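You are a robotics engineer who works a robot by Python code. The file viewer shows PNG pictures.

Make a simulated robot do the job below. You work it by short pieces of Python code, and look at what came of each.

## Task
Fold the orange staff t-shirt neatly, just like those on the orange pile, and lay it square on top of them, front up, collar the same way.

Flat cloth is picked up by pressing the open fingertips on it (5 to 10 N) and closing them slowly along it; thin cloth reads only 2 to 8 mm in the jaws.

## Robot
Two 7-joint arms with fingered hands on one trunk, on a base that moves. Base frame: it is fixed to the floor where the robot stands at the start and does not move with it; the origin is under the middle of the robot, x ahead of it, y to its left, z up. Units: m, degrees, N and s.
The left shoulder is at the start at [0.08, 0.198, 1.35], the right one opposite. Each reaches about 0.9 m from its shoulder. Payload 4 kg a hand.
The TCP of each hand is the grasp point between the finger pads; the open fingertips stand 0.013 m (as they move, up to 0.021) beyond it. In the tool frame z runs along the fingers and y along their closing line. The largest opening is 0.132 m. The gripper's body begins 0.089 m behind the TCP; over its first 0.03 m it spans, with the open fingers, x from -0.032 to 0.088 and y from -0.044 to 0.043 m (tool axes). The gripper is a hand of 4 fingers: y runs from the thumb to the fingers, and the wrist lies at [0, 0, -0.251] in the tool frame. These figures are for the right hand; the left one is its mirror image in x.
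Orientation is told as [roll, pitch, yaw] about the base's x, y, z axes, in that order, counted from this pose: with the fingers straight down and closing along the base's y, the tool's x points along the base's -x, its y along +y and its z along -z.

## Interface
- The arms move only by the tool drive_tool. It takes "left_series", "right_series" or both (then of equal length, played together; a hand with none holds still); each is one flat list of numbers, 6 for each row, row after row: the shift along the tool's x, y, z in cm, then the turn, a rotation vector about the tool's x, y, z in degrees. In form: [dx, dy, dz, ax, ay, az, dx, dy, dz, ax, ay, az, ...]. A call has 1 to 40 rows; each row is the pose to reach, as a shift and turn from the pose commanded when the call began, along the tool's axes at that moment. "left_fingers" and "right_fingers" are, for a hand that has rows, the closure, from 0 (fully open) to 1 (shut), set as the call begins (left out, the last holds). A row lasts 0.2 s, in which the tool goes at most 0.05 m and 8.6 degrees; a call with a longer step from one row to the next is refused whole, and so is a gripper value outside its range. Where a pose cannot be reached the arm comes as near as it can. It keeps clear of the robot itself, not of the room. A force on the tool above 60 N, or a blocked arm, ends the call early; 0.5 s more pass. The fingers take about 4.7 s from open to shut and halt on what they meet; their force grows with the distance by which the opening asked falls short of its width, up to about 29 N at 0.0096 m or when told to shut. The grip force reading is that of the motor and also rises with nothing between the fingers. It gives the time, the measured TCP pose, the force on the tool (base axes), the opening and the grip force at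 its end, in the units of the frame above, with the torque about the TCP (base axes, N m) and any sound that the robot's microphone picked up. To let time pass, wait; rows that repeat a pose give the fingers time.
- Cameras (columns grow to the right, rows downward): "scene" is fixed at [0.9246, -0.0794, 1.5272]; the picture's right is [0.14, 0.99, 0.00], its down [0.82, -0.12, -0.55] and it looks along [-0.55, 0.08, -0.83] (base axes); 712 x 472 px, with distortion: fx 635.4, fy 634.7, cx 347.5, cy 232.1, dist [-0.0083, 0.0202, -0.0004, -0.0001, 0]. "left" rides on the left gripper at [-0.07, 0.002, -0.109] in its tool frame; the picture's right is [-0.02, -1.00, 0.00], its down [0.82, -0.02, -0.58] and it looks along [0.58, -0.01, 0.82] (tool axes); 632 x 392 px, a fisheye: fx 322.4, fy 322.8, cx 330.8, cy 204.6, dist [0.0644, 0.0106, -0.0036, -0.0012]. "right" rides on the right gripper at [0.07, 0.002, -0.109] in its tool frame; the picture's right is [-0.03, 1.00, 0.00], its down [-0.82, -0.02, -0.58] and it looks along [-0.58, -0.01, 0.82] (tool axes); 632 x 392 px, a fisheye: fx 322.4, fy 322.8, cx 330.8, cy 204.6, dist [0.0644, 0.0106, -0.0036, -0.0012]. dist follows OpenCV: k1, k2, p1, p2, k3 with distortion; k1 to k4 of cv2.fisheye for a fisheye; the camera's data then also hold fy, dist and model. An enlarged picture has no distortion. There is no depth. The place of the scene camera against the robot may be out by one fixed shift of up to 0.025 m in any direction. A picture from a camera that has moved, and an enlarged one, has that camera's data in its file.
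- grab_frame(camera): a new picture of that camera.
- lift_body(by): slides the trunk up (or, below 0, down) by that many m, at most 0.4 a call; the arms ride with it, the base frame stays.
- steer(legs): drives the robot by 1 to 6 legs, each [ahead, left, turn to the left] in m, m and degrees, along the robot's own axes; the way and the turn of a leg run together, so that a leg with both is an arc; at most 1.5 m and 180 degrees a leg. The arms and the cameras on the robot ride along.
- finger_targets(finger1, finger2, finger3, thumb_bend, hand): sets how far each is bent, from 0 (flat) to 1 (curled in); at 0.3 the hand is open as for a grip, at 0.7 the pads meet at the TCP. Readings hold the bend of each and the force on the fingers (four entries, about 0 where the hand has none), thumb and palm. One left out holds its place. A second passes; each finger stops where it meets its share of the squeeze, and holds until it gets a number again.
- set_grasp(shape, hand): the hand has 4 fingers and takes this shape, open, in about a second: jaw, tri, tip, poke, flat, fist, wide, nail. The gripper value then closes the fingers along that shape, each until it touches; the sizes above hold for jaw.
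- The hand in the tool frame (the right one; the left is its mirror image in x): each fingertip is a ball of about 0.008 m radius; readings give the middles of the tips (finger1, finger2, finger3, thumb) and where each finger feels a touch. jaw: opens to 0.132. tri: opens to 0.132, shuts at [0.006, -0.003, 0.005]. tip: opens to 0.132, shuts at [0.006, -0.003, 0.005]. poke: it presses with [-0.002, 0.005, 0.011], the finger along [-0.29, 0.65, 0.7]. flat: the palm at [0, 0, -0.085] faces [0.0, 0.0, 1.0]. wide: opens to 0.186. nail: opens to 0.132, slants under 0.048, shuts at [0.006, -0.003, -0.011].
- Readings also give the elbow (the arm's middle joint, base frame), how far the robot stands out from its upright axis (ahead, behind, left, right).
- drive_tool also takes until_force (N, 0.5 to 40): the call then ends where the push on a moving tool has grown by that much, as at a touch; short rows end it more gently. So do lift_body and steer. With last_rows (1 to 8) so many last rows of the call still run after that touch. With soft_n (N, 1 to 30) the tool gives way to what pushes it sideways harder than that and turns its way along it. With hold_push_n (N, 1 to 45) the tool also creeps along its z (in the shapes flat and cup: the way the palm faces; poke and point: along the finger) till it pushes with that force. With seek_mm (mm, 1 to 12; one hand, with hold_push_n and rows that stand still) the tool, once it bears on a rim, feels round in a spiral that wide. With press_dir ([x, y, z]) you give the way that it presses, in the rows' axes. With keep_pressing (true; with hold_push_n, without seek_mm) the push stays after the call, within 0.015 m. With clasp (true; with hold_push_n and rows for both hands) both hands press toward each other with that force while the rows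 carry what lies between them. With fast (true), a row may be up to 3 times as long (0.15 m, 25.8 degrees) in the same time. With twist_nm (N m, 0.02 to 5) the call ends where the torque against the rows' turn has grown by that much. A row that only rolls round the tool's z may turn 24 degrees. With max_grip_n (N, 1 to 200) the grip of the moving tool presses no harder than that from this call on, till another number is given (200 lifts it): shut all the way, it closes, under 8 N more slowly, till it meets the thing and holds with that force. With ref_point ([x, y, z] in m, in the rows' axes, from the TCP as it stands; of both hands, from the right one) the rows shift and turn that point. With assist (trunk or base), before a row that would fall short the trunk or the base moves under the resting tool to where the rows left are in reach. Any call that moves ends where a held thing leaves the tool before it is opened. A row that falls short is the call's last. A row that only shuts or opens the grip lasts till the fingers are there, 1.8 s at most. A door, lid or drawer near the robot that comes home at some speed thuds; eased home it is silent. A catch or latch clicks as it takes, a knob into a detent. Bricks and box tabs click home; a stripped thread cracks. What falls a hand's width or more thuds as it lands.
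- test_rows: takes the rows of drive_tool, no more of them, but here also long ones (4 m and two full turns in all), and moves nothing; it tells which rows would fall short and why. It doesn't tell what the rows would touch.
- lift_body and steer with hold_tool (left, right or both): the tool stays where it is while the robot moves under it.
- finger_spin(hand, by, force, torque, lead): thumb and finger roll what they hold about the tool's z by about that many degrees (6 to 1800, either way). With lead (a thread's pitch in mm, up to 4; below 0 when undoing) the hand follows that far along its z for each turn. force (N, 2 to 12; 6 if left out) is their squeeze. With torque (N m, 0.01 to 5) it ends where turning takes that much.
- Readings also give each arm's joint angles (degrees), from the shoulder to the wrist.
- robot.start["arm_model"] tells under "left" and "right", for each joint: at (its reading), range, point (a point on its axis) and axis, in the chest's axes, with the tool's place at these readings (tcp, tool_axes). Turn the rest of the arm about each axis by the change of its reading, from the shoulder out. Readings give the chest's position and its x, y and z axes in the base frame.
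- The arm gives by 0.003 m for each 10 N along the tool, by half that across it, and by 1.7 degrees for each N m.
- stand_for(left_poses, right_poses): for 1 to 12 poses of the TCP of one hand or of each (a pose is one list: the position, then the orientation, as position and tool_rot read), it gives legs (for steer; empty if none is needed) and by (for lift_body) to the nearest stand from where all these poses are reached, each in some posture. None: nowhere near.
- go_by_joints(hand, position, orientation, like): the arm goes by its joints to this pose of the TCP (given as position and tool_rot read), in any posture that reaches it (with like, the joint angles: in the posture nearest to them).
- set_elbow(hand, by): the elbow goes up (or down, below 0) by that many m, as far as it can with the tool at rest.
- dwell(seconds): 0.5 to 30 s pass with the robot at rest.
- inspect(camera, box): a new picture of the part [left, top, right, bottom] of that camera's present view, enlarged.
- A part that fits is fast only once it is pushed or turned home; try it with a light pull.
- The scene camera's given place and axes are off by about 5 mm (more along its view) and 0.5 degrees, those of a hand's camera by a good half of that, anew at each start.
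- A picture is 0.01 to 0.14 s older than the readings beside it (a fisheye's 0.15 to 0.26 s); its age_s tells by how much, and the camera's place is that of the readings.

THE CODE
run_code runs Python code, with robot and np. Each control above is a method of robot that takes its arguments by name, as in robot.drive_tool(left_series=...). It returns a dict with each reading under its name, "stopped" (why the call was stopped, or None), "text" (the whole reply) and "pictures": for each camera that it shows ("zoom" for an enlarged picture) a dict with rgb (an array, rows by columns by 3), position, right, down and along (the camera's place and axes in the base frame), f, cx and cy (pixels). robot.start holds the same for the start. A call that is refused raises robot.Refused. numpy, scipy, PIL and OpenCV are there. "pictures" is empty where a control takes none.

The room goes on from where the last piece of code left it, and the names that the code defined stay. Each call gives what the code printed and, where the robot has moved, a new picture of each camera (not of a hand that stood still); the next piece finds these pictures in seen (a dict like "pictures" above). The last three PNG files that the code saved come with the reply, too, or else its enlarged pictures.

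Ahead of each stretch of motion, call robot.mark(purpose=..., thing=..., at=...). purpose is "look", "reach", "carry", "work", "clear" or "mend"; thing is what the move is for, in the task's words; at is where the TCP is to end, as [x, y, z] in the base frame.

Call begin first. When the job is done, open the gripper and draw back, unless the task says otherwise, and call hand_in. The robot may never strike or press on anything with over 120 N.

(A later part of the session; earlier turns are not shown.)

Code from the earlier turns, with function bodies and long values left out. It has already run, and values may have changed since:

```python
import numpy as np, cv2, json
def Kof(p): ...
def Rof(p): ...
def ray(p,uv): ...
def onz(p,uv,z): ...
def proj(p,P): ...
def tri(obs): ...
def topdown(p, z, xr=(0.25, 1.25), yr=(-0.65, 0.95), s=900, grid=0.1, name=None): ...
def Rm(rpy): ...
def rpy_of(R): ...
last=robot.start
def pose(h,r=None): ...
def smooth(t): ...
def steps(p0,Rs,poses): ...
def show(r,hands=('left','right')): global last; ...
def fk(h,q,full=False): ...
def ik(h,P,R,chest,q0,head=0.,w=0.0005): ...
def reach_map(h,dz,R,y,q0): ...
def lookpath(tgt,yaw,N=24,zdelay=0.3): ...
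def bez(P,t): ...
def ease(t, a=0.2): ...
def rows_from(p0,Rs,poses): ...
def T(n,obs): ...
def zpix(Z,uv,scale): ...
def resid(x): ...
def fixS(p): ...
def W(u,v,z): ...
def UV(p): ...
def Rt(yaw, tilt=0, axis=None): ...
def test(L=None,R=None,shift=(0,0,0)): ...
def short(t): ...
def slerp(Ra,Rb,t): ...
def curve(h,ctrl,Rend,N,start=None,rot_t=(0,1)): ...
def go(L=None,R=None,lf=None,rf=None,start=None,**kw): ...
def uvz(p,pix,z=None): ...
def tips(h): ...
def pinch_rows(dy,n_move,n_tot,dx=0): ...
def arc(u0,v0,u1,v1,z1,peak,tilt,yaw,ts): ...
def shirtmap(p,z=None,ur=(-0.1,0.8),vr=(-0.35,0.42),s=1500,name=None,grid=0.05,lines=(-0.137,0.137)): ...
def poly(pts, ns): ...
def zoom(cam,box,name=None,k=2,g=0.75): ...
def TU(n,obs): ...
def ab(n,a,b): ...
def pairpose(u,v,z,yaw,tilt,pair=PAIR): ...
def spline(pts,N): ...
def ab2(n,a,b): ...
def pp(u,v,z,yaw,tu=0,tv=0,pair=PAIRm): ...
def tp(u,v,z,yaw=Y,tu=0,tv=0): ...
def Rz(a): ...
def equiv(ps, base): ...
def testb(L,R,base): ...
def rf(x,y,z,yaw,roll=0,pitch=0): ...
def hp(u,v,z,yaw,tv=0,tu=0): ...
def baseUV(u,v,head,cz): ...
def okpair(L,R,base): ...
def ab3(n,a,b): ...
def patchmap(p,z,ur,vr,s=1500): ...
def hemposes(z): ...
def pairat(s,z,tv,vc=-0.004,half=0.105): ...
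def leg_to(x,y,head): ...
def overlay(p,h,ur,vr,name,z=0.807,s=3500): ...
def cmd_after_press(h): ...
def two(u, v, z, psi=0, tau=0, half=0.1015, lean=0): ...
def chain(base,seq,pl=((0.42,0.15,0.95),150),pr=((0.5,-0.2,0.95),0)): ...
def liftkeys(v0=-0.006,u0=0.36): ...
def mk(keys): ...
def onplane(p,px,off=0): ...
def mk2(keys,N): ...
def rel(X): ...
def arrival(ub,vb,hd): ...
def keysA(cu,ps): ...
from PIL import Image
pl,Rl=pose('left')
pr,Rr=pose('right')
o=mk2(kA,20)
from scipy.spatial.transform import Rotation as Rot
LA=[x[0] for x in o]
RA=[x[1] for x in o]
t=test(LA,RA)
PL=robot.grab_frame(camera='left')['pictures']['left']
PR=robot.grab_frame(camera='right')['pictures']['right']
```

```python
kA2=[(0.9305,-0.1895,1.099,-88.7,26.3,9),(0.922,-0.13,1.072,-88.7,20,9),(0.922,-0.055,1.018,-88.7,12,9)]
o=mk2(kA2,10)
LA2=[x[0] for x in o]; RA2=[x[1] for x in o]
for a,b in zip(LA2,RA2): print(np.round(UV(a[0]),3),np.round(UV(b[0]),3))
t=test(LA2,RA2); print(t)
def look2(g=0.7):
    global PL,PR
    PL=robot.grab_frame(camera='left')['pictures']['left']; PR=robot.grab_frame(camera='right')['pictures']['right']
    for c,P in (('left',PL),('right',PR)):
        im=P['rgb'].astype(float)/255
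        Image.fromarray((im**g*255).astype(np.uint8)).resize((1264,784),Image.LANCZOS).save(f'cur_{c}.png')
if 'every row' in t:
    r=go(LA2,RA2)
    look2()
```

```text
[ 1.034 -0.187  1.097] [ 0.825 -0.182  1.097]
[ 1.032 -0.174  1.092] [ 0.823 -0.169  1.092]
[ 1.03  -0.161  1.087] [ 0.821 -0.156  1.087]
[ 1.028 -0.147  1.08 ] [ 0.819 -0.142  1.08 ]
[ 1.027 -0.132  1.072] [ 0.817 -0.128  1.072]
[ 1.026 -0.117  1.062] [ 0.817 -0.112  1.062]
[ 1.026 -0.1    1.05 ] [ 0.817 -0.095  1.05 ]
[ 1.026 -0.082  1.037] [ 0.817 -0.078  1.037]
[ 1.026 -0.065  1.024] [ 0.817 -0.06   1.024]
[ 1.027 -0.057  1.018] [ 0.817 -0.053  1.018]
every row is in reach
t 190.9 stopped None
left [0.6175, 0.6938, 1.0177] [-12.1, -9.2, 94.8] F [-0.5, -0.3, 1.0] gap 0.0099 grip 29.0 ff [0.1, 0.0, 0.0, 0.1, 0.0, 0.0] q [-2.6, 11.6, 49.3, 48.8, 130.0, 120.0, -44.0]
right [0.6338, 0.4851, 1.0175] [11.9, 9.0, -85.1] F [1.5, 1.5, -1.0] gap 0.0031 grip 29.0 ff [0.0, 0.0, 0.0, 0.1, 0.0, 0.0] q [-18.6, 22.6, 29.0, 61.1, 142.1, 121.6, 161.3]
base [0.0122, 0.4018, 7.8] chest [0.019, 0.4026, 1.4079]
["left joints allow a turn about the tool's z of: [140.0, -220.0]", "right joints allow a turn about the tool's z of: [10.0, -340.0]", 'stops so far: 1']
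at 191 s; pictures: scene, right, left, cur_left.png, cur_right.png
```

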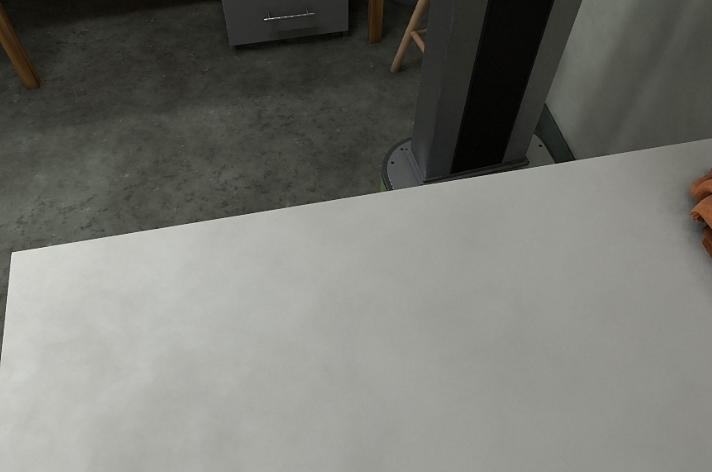

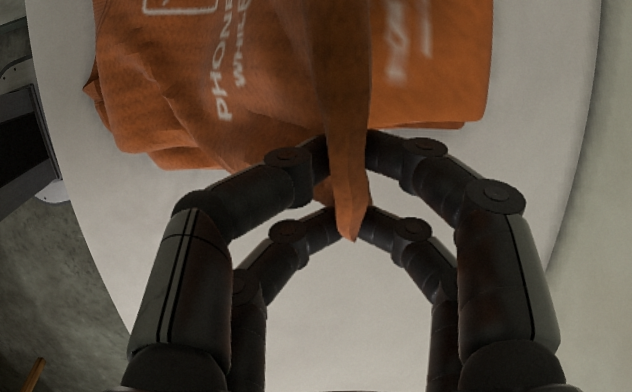

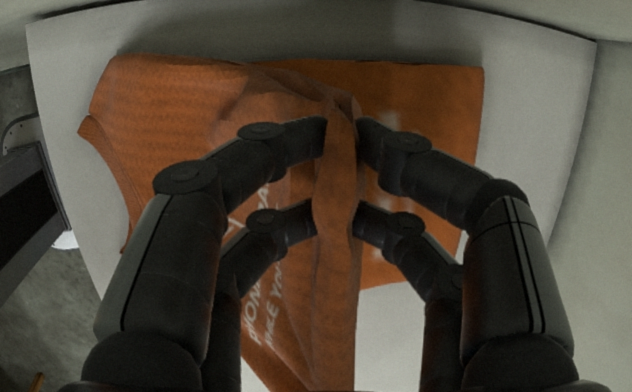

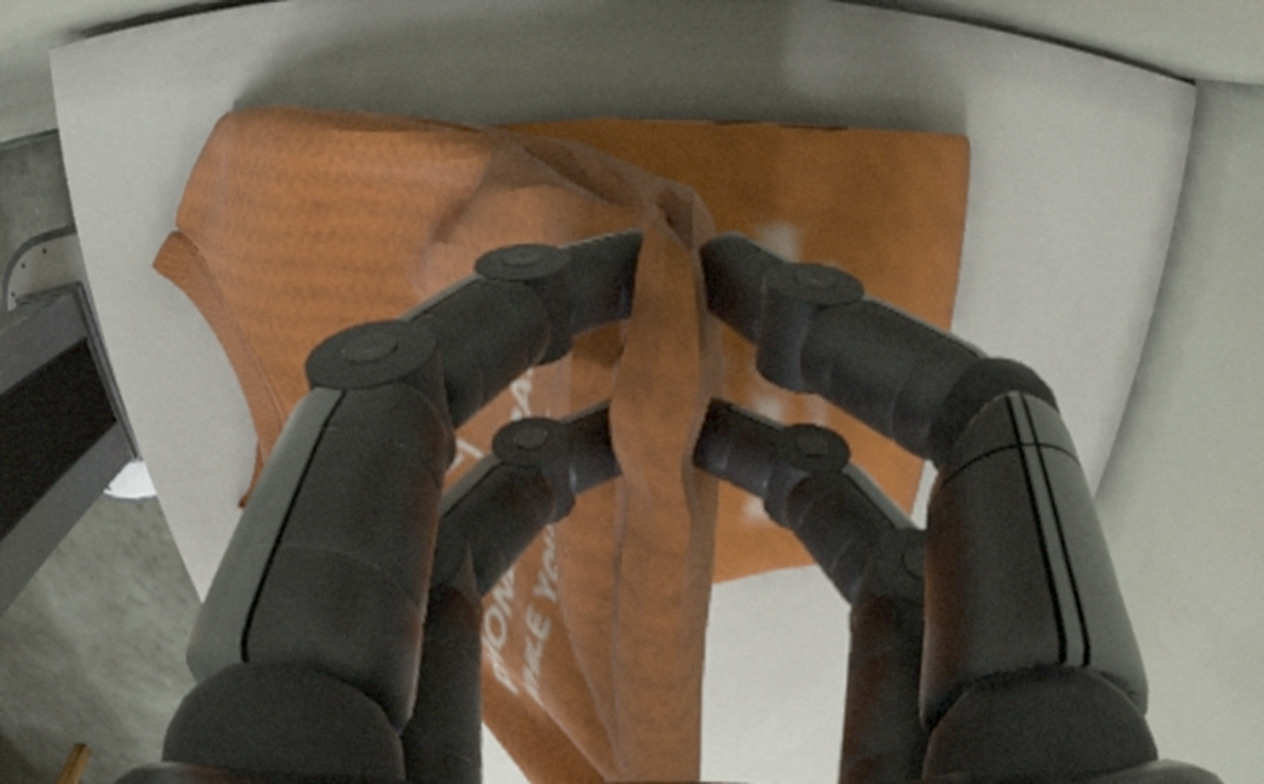

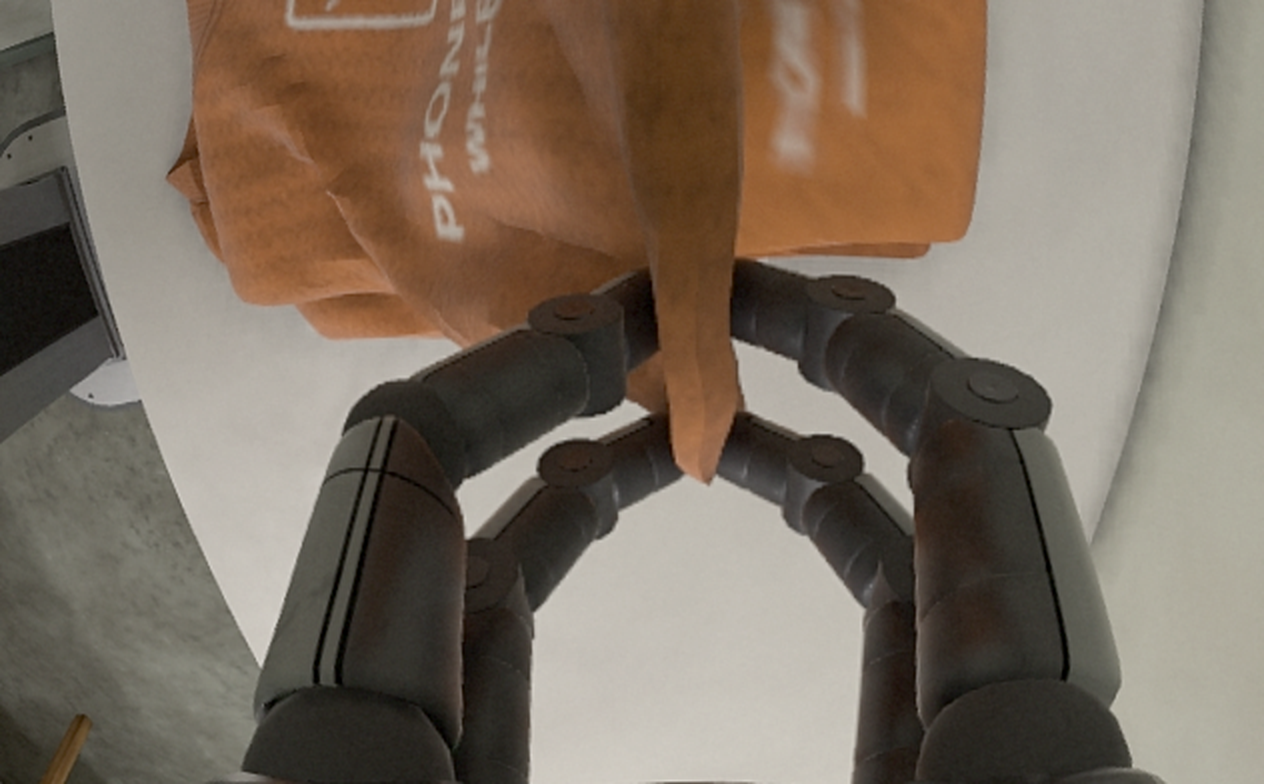

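```python
for h in ('left','right'):
    p,R=pose(h); print(h,np.round(UV(p),4))
look2()
for z in (0.81,0.83,0.85,0.87):
    print(z,'L collar tip',np.round(uvz(PL,(76.5,132.5),z),3),'L shoulder',np.round(uvz(PL,(113,56),z),3),'R tip(L cam)',np.round(uvz(PL,(120,253),z),3),'R collar tip',np.round(uvz(PR,(83,89.5),z),3),'R shoulder',np.round(uvz(PR,(120,150),z),3),'R hem',np.round(uvz(PR,(160,168),z),3))
shirtmap(PL,0.845,(0.70,1.16),(-0.33,0.22),name='mapL.png',lines=())
shirtmap(PR,0.845,(0.70,1.16),(-0.33,0.22),name='mapR.png',lines=())
zoom('scene',[632,140,712,290],name='z_scene.png',k=1)
```

```text
left [ 1.0269 -0.0568  1.0177]
right [ 0.8176 -0.0531  1.0175]
0.81 L collar tip [[ 1.023 -0.278]] L shoulder [[ 1.092 -0.224]] R tip(L cam) [[ 0.876 -0.266]] R collar tip [[ 0.866 -0.258]] R shoulder [[ 0.798 -0.232]] R hem [[ 0.773 -0.192]]
0.83 L collar tip [[ 1.026 -0.266]] L shoulder [[ 1.092 -0.215]] R tip(L cam) [[ 0.889 -0.255]] R collar tip [[ 0.866 -0.247]] R shoulder [[ 0.802 -0.222]] R hem [[ 0.779 -0.185]]
0.85 L collar tip [[ 1.03  -0.254]] L shoulder [[ 1.091 -0.207]] R tip(L cam) [[ 0.901 -0.244]] R collar tip [[ 0.866 -0.235]] R shoulder [[ 0.807 -0.212]] R hem [[ 0.784 -0.178]]
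0.87 L collar tip [[ 1.033 -0.242]] L shoulder [[ 1.09  -0.198]] R tip(L cam) [[ 0.914 -0.232]] R collar tip [[ 0.866 -0.224]] R shoulder [[ 0.811 -0.203]] R hem [[ 0.79  -0.171]]
at 192 s; pictures: mapL.png, mapR.png, z_scene.png
```

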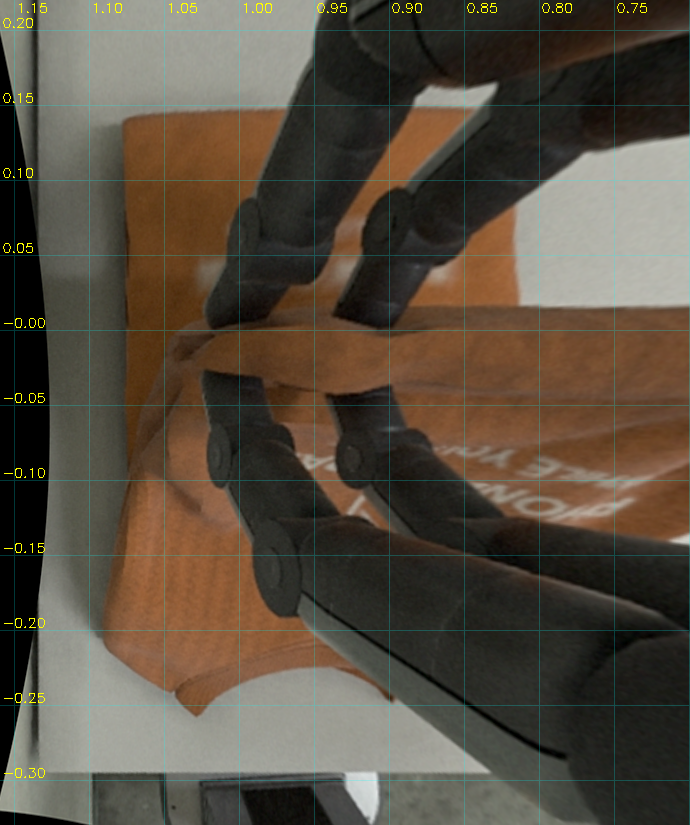

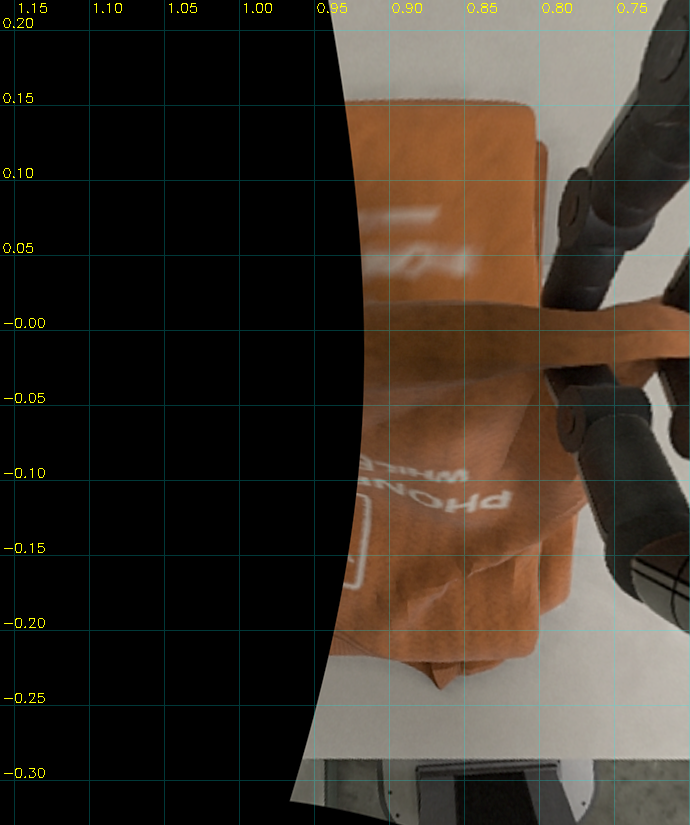

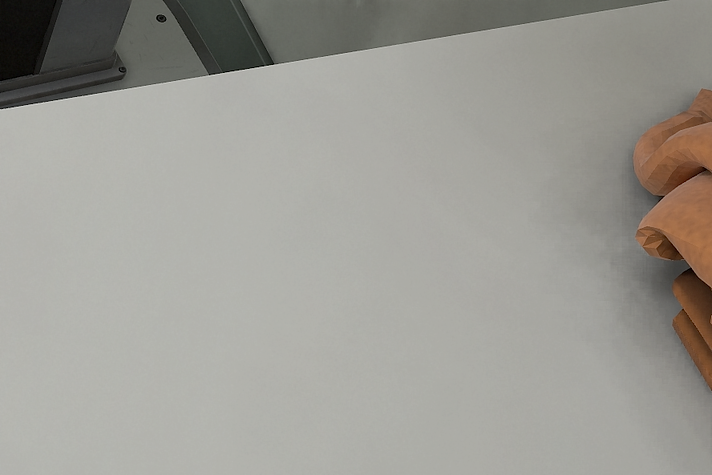

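```python
zoom('right',[70,20,250,190],name='z_right.png',k=1)
zoom('left',[60,40,260,270],name='z_left.png',k=1)
zoom('scene',[672,160,712,230],name='z_scene.png',k=1)
```

```text
at 192 s; pictures: z_right.png, z_left.png, z_scene.png
```

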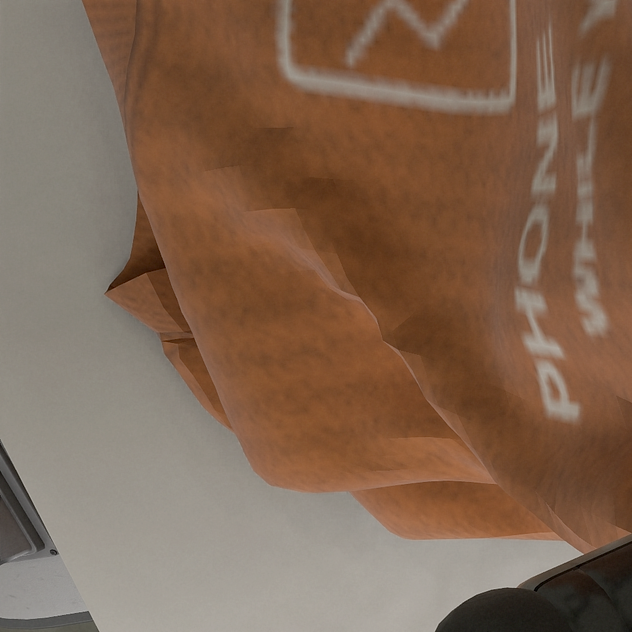

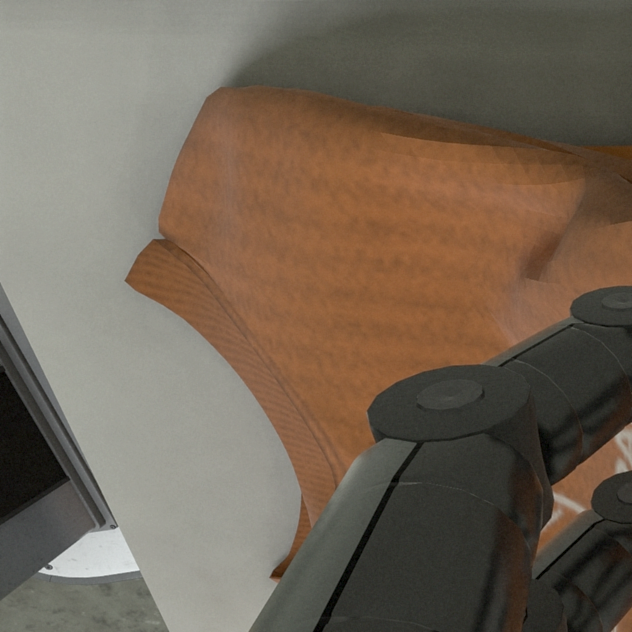

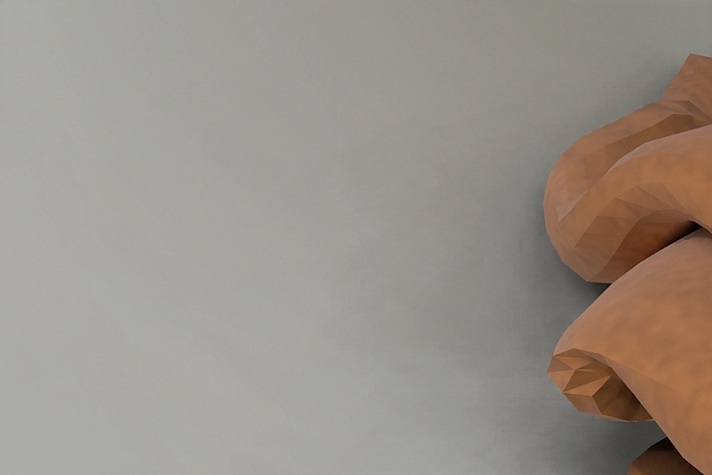

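```python
kB=[(0.922,-0.055,1.018,-88.7,12,9),(0.926,0.01,0.96,-88.7,0,9),(0.932,0.07,0.905,-88.7,-13,9),(0.938,0.125,0.865,-88.7,-25,9)]
o=mk2(kB,14)
LB=[x[0] for x in o]; RB=[x[1] for x in o]
print(baseUV(0.775,-0.37,7,1.408))
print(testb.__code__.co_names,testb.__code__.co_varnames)
for v in (-0.37,-0.40,-0.43):
    print(v,testb(LB,RB,baseUV(0.775,v,7,1.408)))
b=W(0.775,-0.37,0); print(b, leg_to(b[0],b[1],7))
```

```text
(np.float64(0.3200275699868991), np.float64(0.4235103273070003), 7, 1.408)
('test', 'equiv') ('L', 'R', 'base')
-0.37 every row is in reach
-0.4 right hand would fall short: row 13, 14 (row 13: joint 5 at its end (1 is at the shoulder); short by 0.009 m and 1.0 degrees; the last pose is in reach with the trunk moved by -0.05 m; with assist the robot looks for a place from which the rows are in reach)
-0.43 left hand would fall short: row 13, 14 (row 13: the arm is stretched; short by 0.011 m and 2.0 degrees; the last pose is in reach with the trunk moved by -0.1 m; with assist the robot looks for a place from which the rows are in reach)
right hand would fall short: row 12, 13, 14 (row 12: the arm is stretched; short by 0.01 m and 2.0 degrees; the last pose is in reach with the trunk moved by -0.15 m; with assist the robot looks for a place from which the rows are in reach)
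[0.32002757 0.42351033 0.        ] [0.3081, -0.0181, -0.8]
at 192 s; pictures: scene
```

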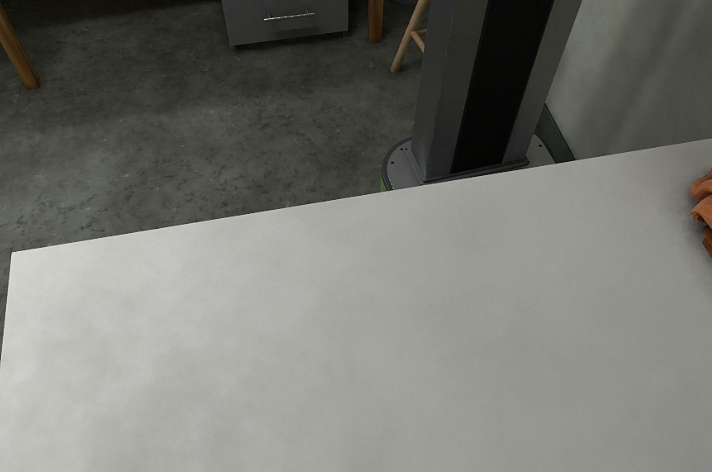

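```python
print('elbows',np.round(UV(np.array(last['left_elbow'])),3),np.round(UV(np.array(last['right_elbow'])),3), last['stands out'])
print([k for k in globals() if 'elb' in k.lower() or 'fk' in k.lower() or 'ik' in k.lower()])
am=robot.start['arm_model']['left']; print(am)
```

```text
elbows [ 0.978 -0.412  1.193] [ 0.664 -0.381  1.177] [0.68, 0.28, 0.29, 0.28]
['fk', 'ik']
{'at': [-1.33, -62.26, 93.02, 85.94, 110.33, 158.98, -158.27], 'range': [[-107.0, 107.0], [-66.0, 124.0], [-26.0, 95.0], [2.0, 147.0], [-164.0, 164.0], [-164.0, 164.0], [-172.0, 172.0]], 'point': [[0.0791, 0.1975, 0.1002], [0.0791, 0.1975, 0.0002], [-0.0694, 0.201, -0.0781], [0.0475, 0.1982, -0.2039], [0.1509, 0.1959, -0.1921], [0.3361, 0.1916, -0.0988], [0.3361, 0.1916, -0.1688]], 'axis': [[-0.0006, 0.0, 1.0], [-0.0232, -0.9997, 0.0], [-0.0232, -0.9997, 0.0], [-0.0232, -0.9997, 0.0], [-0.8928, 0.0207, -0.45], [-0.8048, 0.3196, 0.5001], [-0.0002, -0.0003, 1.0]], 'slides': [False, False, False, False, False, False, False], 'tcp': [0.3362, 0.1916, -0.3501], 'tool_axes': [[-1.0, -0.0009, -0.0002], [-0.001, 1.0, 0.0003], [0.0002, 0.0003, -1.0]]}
at 192 s; pictures: none, as the robot has not moved
```

```python
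b=W(0.773,-0.368,0); leg=leg_to(b[0],b[1],7.3); print(leg)
r=robot.steer(legs=[leg],hold_tool='both')
show(r)
print(r['text'][-600:])
print(np.round(UV(np.array(list(r['robot x, y, heading'][:2])+[0])),3))
for h in ('left','right'):
    p,R=pose(h); print(h,np.round(UV(p),4))
look2()
```

```text
[0.3099, -0.0211, -0.5]
t 198.7 stopped None
left [0.611, 0.6916, 1.0181] [-12.1, -9.1, 94.4] F [-0.3, 0.8, 1.5] gap 0.0099 grip 29.3 ff [0.1, 0.0, 0.0, 0.0, 0.0, 0.0] q [0.8, -61.5, 64.3, 112.6, 125.6, 128.4, -52.9]
right [0.6283, 0.4839, 1.0185] [12.0, 9.0, -85.1] F [2.0, 0.5, -0.5] gap 0.0031 grip 28.5 ff [0.1, 0.0, 0.0, 0.0, 0.0, 0.0] q [-46.3, -32.1, 48.0, 109.3, 120.5, 143.0, 171.4]
base [0.3195, 0.4189, 6.9] chest [0.3195, 0.4185, 1.409]
ape: jaw
right_bend: [0.67, 0.67, 0.72, 0.72]
right_finger forces: [0.1, 0.0, 0.0, 0.0, 0.0, 0.0]
right_fingertips: [[0.0183, 0.0146, 0.0053], [-0.0177, 0.014, 0.0054], [-0.0183, -0.0034, 0.0035], [0.0174, -0.0049, 0.0036]]
right_joint angles: [-46.3, -32.1, 48.0, 109.3, 120.5, 143.0, 171.4]
right_elbow: [0.417, 0.224, 1.115]
trunk travel left (down, up): [-0.819, 0.021]
robot x, y, heading: [0.3195, 0.4189, 6.9]
stands out: [0.37, 0.28, 0.31, 0.35]
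chest position: [0.3195, 0.4185, 1.409]
chest axes: [[0.9929, 0.1186, -0.0002], [-0.1186, 0.9929, -0.0006], [0.0001, 0.0006, 1.0]]
stops so far: 1
[ 0.77  -0.371  0.   ]
left [ 1.0251 -0.0634  1.0181]
right [ 0.8167 -0.0587  1.0185]
at 199 s; pictures: scene, right, left, cur_left.png, cur_right.png
```

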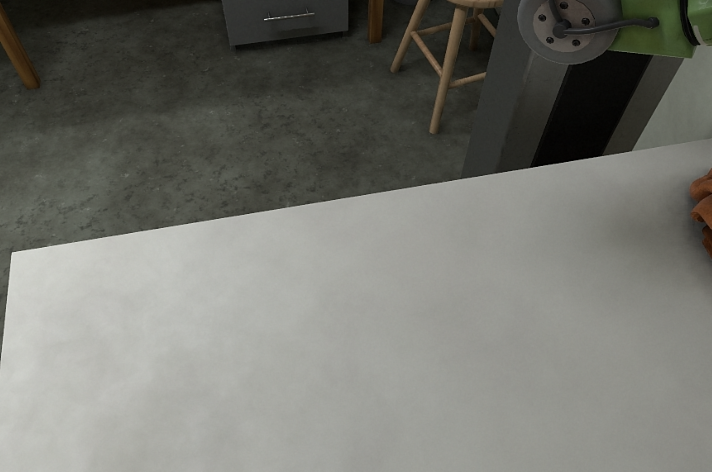

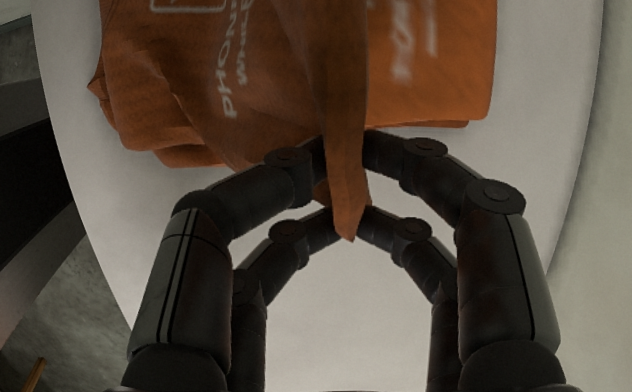

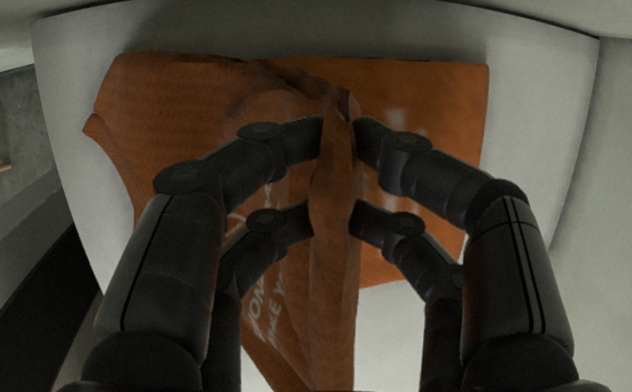

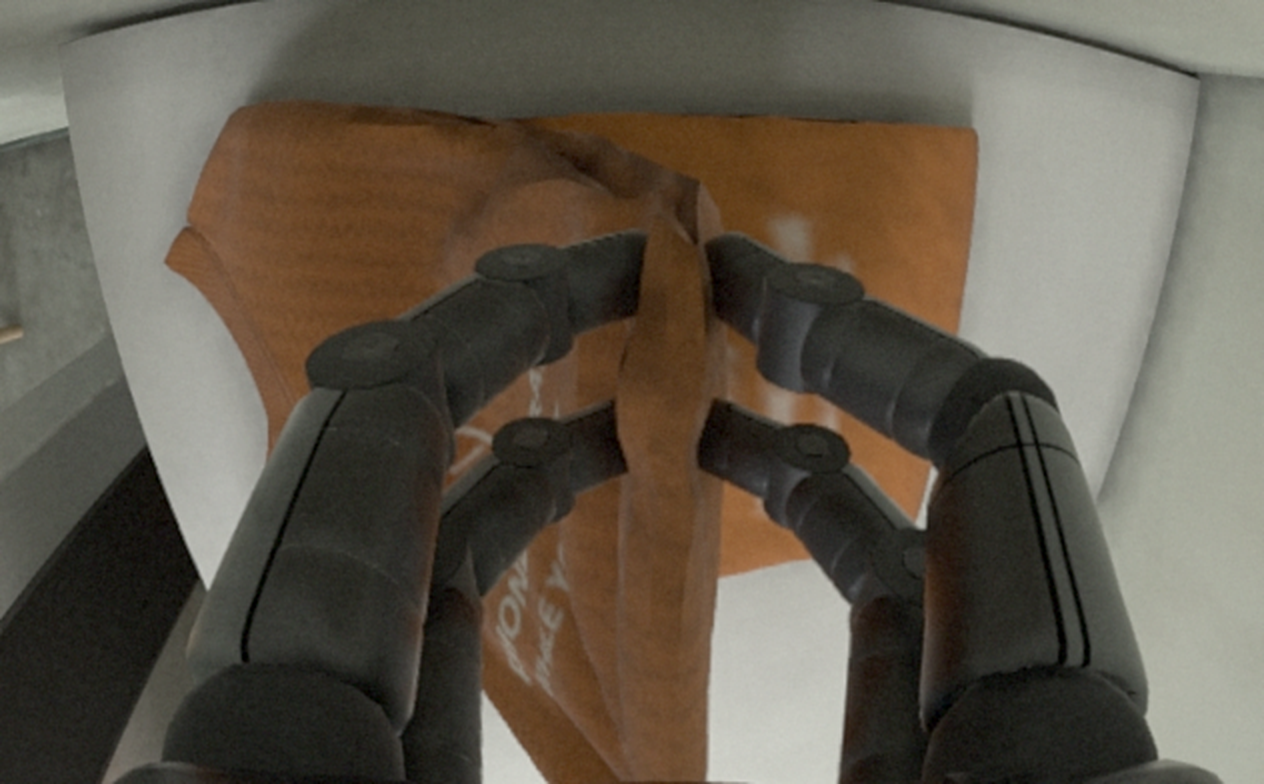

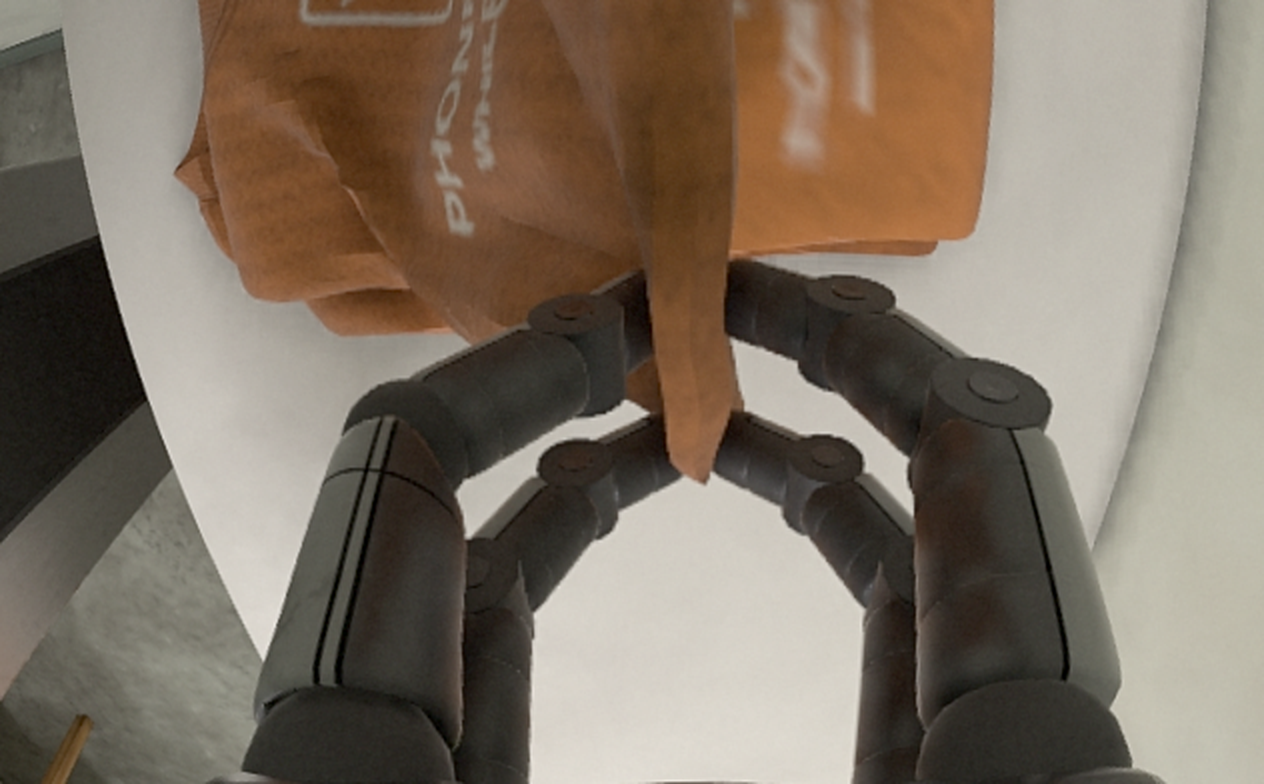

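```python
kB1=[(0.921,-0.061,1.018,-88.7,12,9),(0.923,-0.005,0.995,-88.7,3,9),(0.927,0.05,0.955,-88.7,-8,9)]
o=mk2(kB1,11)
LB=[x[0] for x in o]; RB=[x[1] for x in o]
t=test(LB,RB); print(t)
if 'every row' in t:
    r=go(LB,RB)
    look2()
    shirtmap(PL,0.85,(0.70,1.16),(-0.33,0.22),name='mapL.png',lines=())
```

```text
every row is in reach
t 201.9 stopped None
left [0.7228, 0.7034, 0.9542] [8.0, -9.0, 94.9] F [-1.2, 0.0, 0.6] gap 0.0099 grip 29.4 ff [0.0, 0.1, 0.1, 0.0, 0.0, 0.0] q [-0.4, -22.0, 67.1, 59.3, 111.5, 146.1, -62.6]
right [0.7393, 0.4968, 0.9546] [-8.0, 9.1, -85.3] F [0.0, 1.4, -2.6] gap 0.0031 grip 28.4 ff [0.0, 0.0, 0.0, 0.1, 0.0, 0.0] q [-26.1, -3.2, 40.9, 72.4, 133.2, 147.2, 152.6]
base [0.3195, 0.419, 6.9] chest [0.3218, 0.4188, 1.409]
["left joints allow a turn about the tool's z of: [120.0, -250.0]", "right joints allow a turn about the tool's z of: [20.0, -340.0]", 'stops so far: 1']
at 202 s; pictures: scene, right, left, cur_left.png, cur_right.png, mapL.png
```

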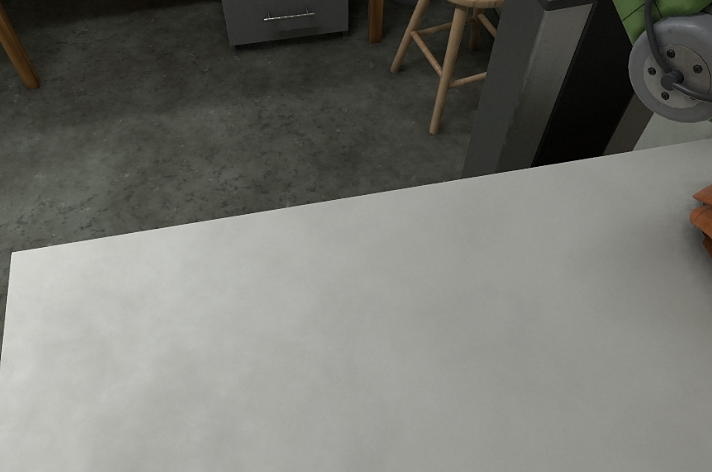

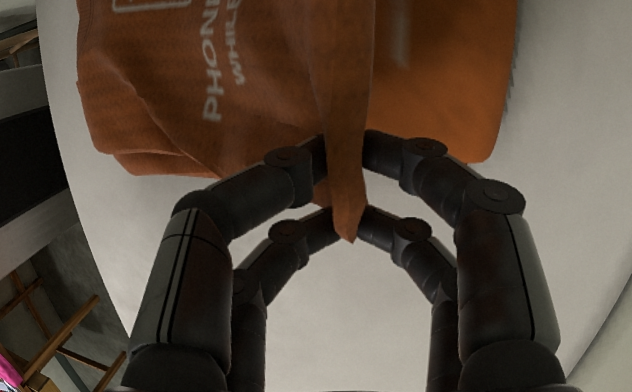

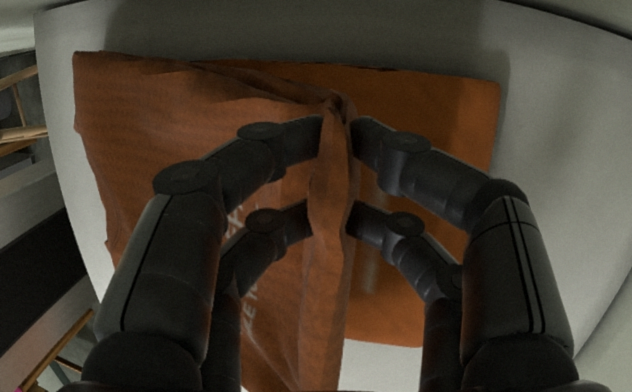

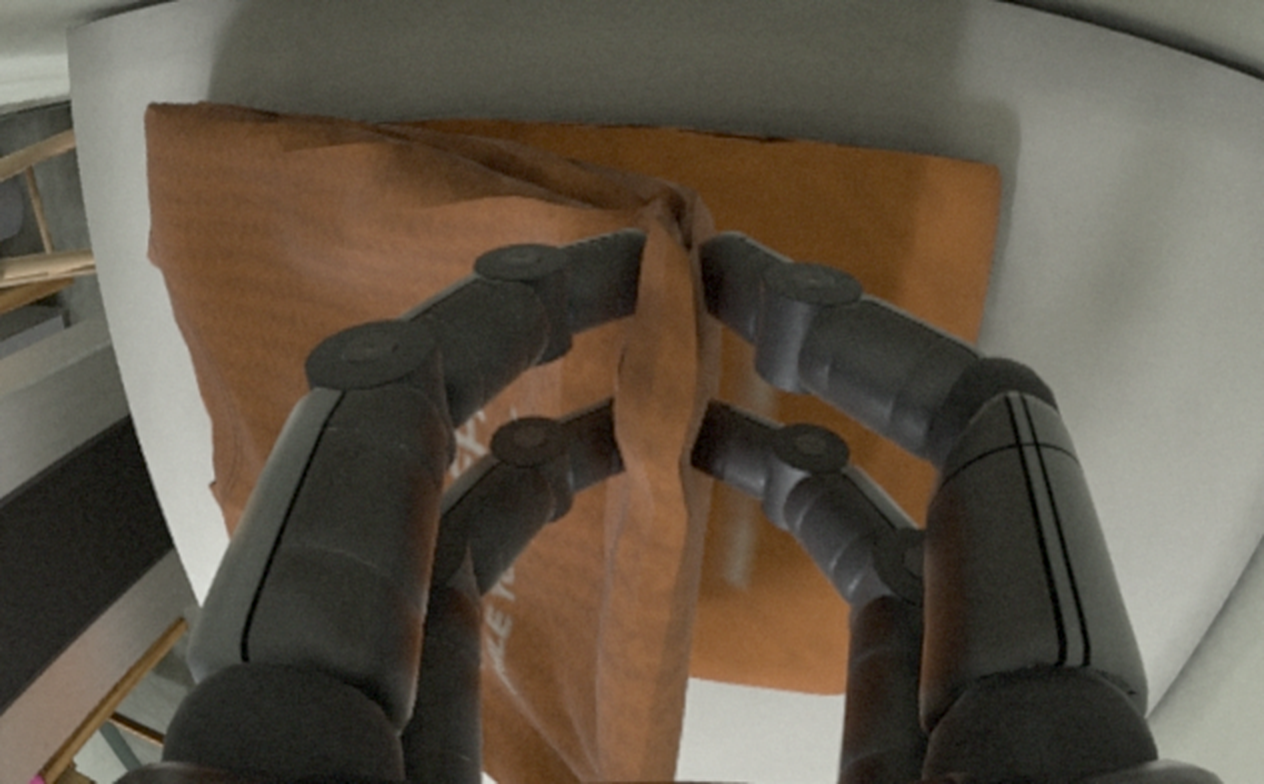

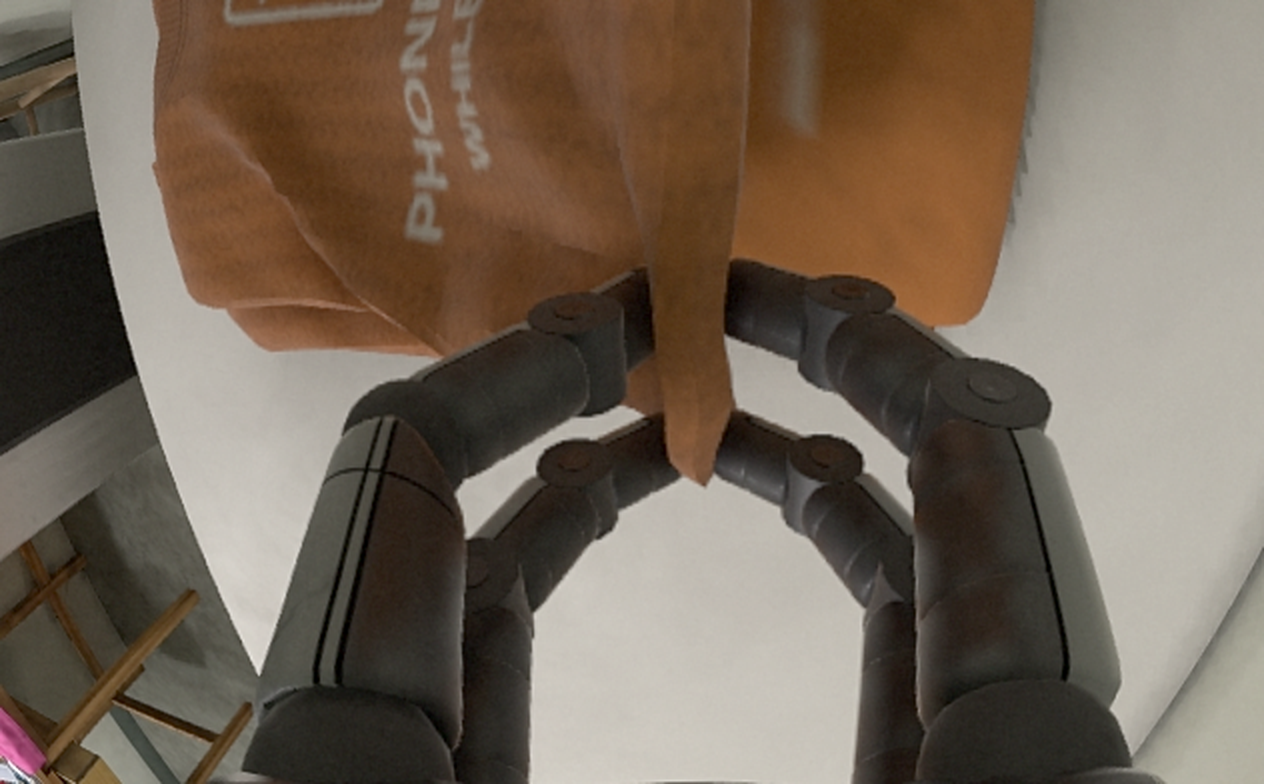

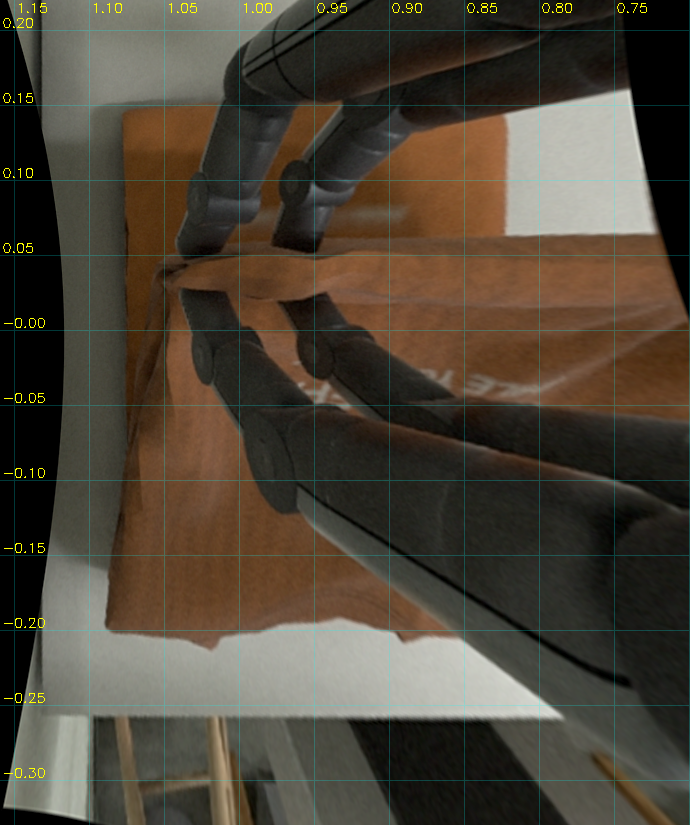

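```python
zoom('scene',[662,165,712,275],name='z_scene.png',k=2)
for z in (0.83,0.85,0.87):
    print(z,'L collar tip',np.round(uvz(PL,(74.5,129.5),z),3),'L shoulder',np.round(uvz(PL,(73.5,52.5),z),3),'R tip(L cam)',np.round(uvz(PL,(105,243),z),3),'R collar tip',np.round(uvz(PR,(76.5,82),z),3),'R shoulder',np.round(uvz(PR,(98,151),z),3),'R hem',np.round(uvz(PR,(132,175),z),3),'pile FL',np.round(uvz(PL,(500,82),z),3),'pile FR',np.round(uvz(PR,(488,162),z),3))
shirtmap(PR,0.85,(0.70,1.16),(-0.33,0.22),name='mapR.png',lines=())
zoom('left',[280,70,400,260],name='z_left.png',k=1)
```

```text
0.83 L collar tip [[ 1.012 -0.236]] L shoulder [[ 1.089 -0.222]] R tip(L cam) [[ 0.873 -0.231]] R collar tip [[ 0.865 -0.22 ]] R shoulder [[ 0.793 -0.207]] R hem [[ 0.768 -0.166]] pile FL [[1.078 0.153]] pile FR [[0.801 0.161]]
0.85 L collar tip [[ 1.018 -0.212]] L shoulder [[ 1.089 -0.199]] R tip(L cam) [[ 0.891 -0.207]] R collar tip [[ 0.866 -0.196]] R shoulder [[ 0.8   -0.185]] R hem [[ 0.777 -0.146]] pile FL [[1.079 0.146]] pile FR [[0.807 0.153]]
0.87 L collar tip [[ 1.023 -0.187]] L shoulder [[ 1.088 -0.175]] R tip(L cam) [[ 0.908 -0.183]] R collar tip [[ 0.867 -0.172]] R shoulder [[ 0.806 -0.162]] R hem [[ 0.786 -0.127]] pile FL [[1.079 0.138]] pile FR [[0.813 0.146]]
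at 202 s; pictures: z_scene.png, mapR.png, z_left.png
```

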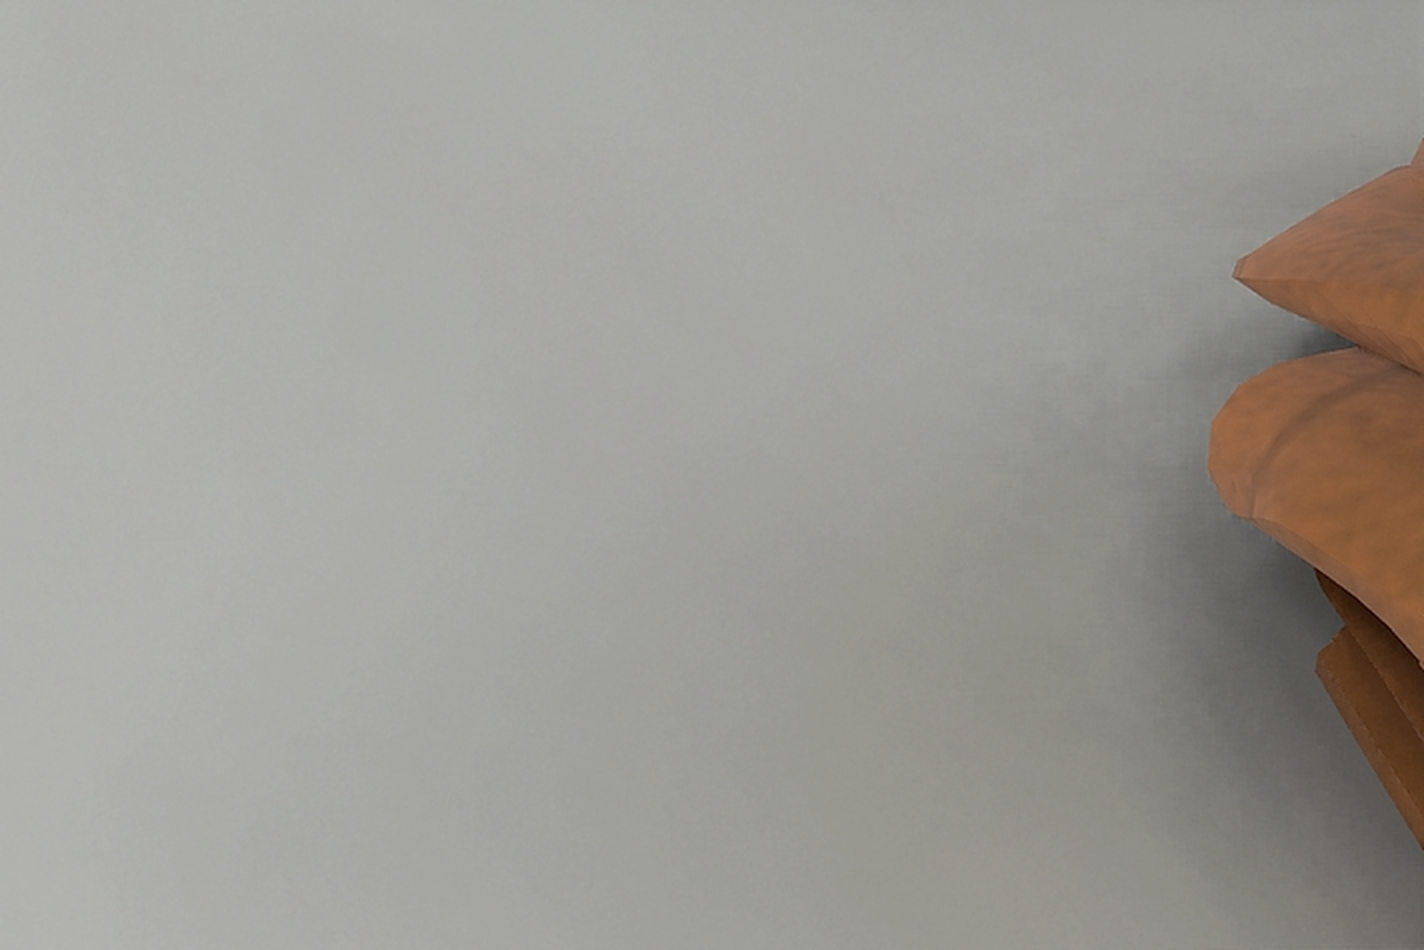

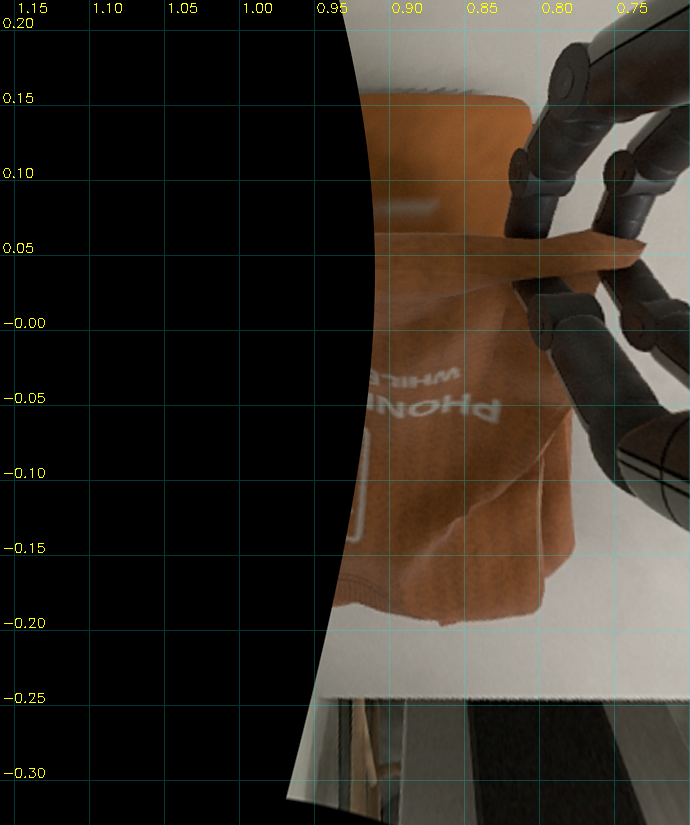

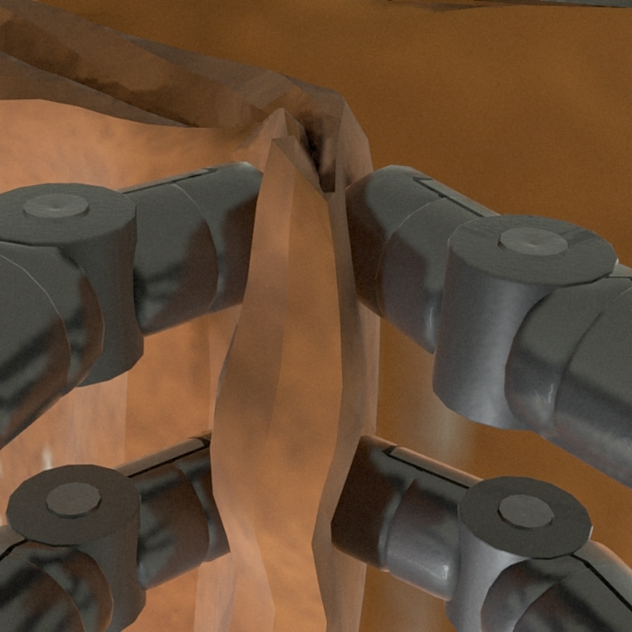

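```python
kB2=[(0.927,0.05,0.955,-88.7,-8,9),(0.932,0.092,0.915,-88.7,-17,9),(0.938,0.122,0.874,-88.7,-25,9)]
o=mk2(kB2,9)
LB=[x[0] for x in o]; RB=[x[1] for x in o]
t=test(LB,RB); print(t)
if 'every row' in t:
    r=go(LB,RB)
    look2()
    zoom('scene',[662,165,712,275],name='z_scene.png',k=1)
```

```text
every row is in reach
t 205.2 stopped None
left [0.7933, 0.72, 0.874] [24.9, -9.0, 94.6] F [-1.5, -2.6, 1.4] gap 0.0096 grip 28.9 ff [0.0, 0.1, 0.0, 0.0, 0.1, 0.0] q [0.7, 27.3, 25.4, 27.9, 121.5, 132.7, -50.1]
right [0.8104, 0.5107, 0.8742] [-24.8, 8.8, -85.4] F [2.4, 2.6, -1.8] gap 0.0031 grip 29.1 ff [0.0, 0.0, 0.0, 0.1, 0.1, 0.0] q [-20.3, 43.0, 4.4, 31.0, 155.1, 121.6, 158.2]
base [0.3195, 0.419, 6.9] chest [0.3232, 0.4191, 1.409]
["left joints allow a turn about the tool's z of: [130.0, -230.0]", "right joints allow a turn about the tool's z of: [10.0, -330.0]", 'stops so far: 1']
at 205 s; pictures: scene, right, left, cur_left.png, cur_right.png, z_scene.png
```

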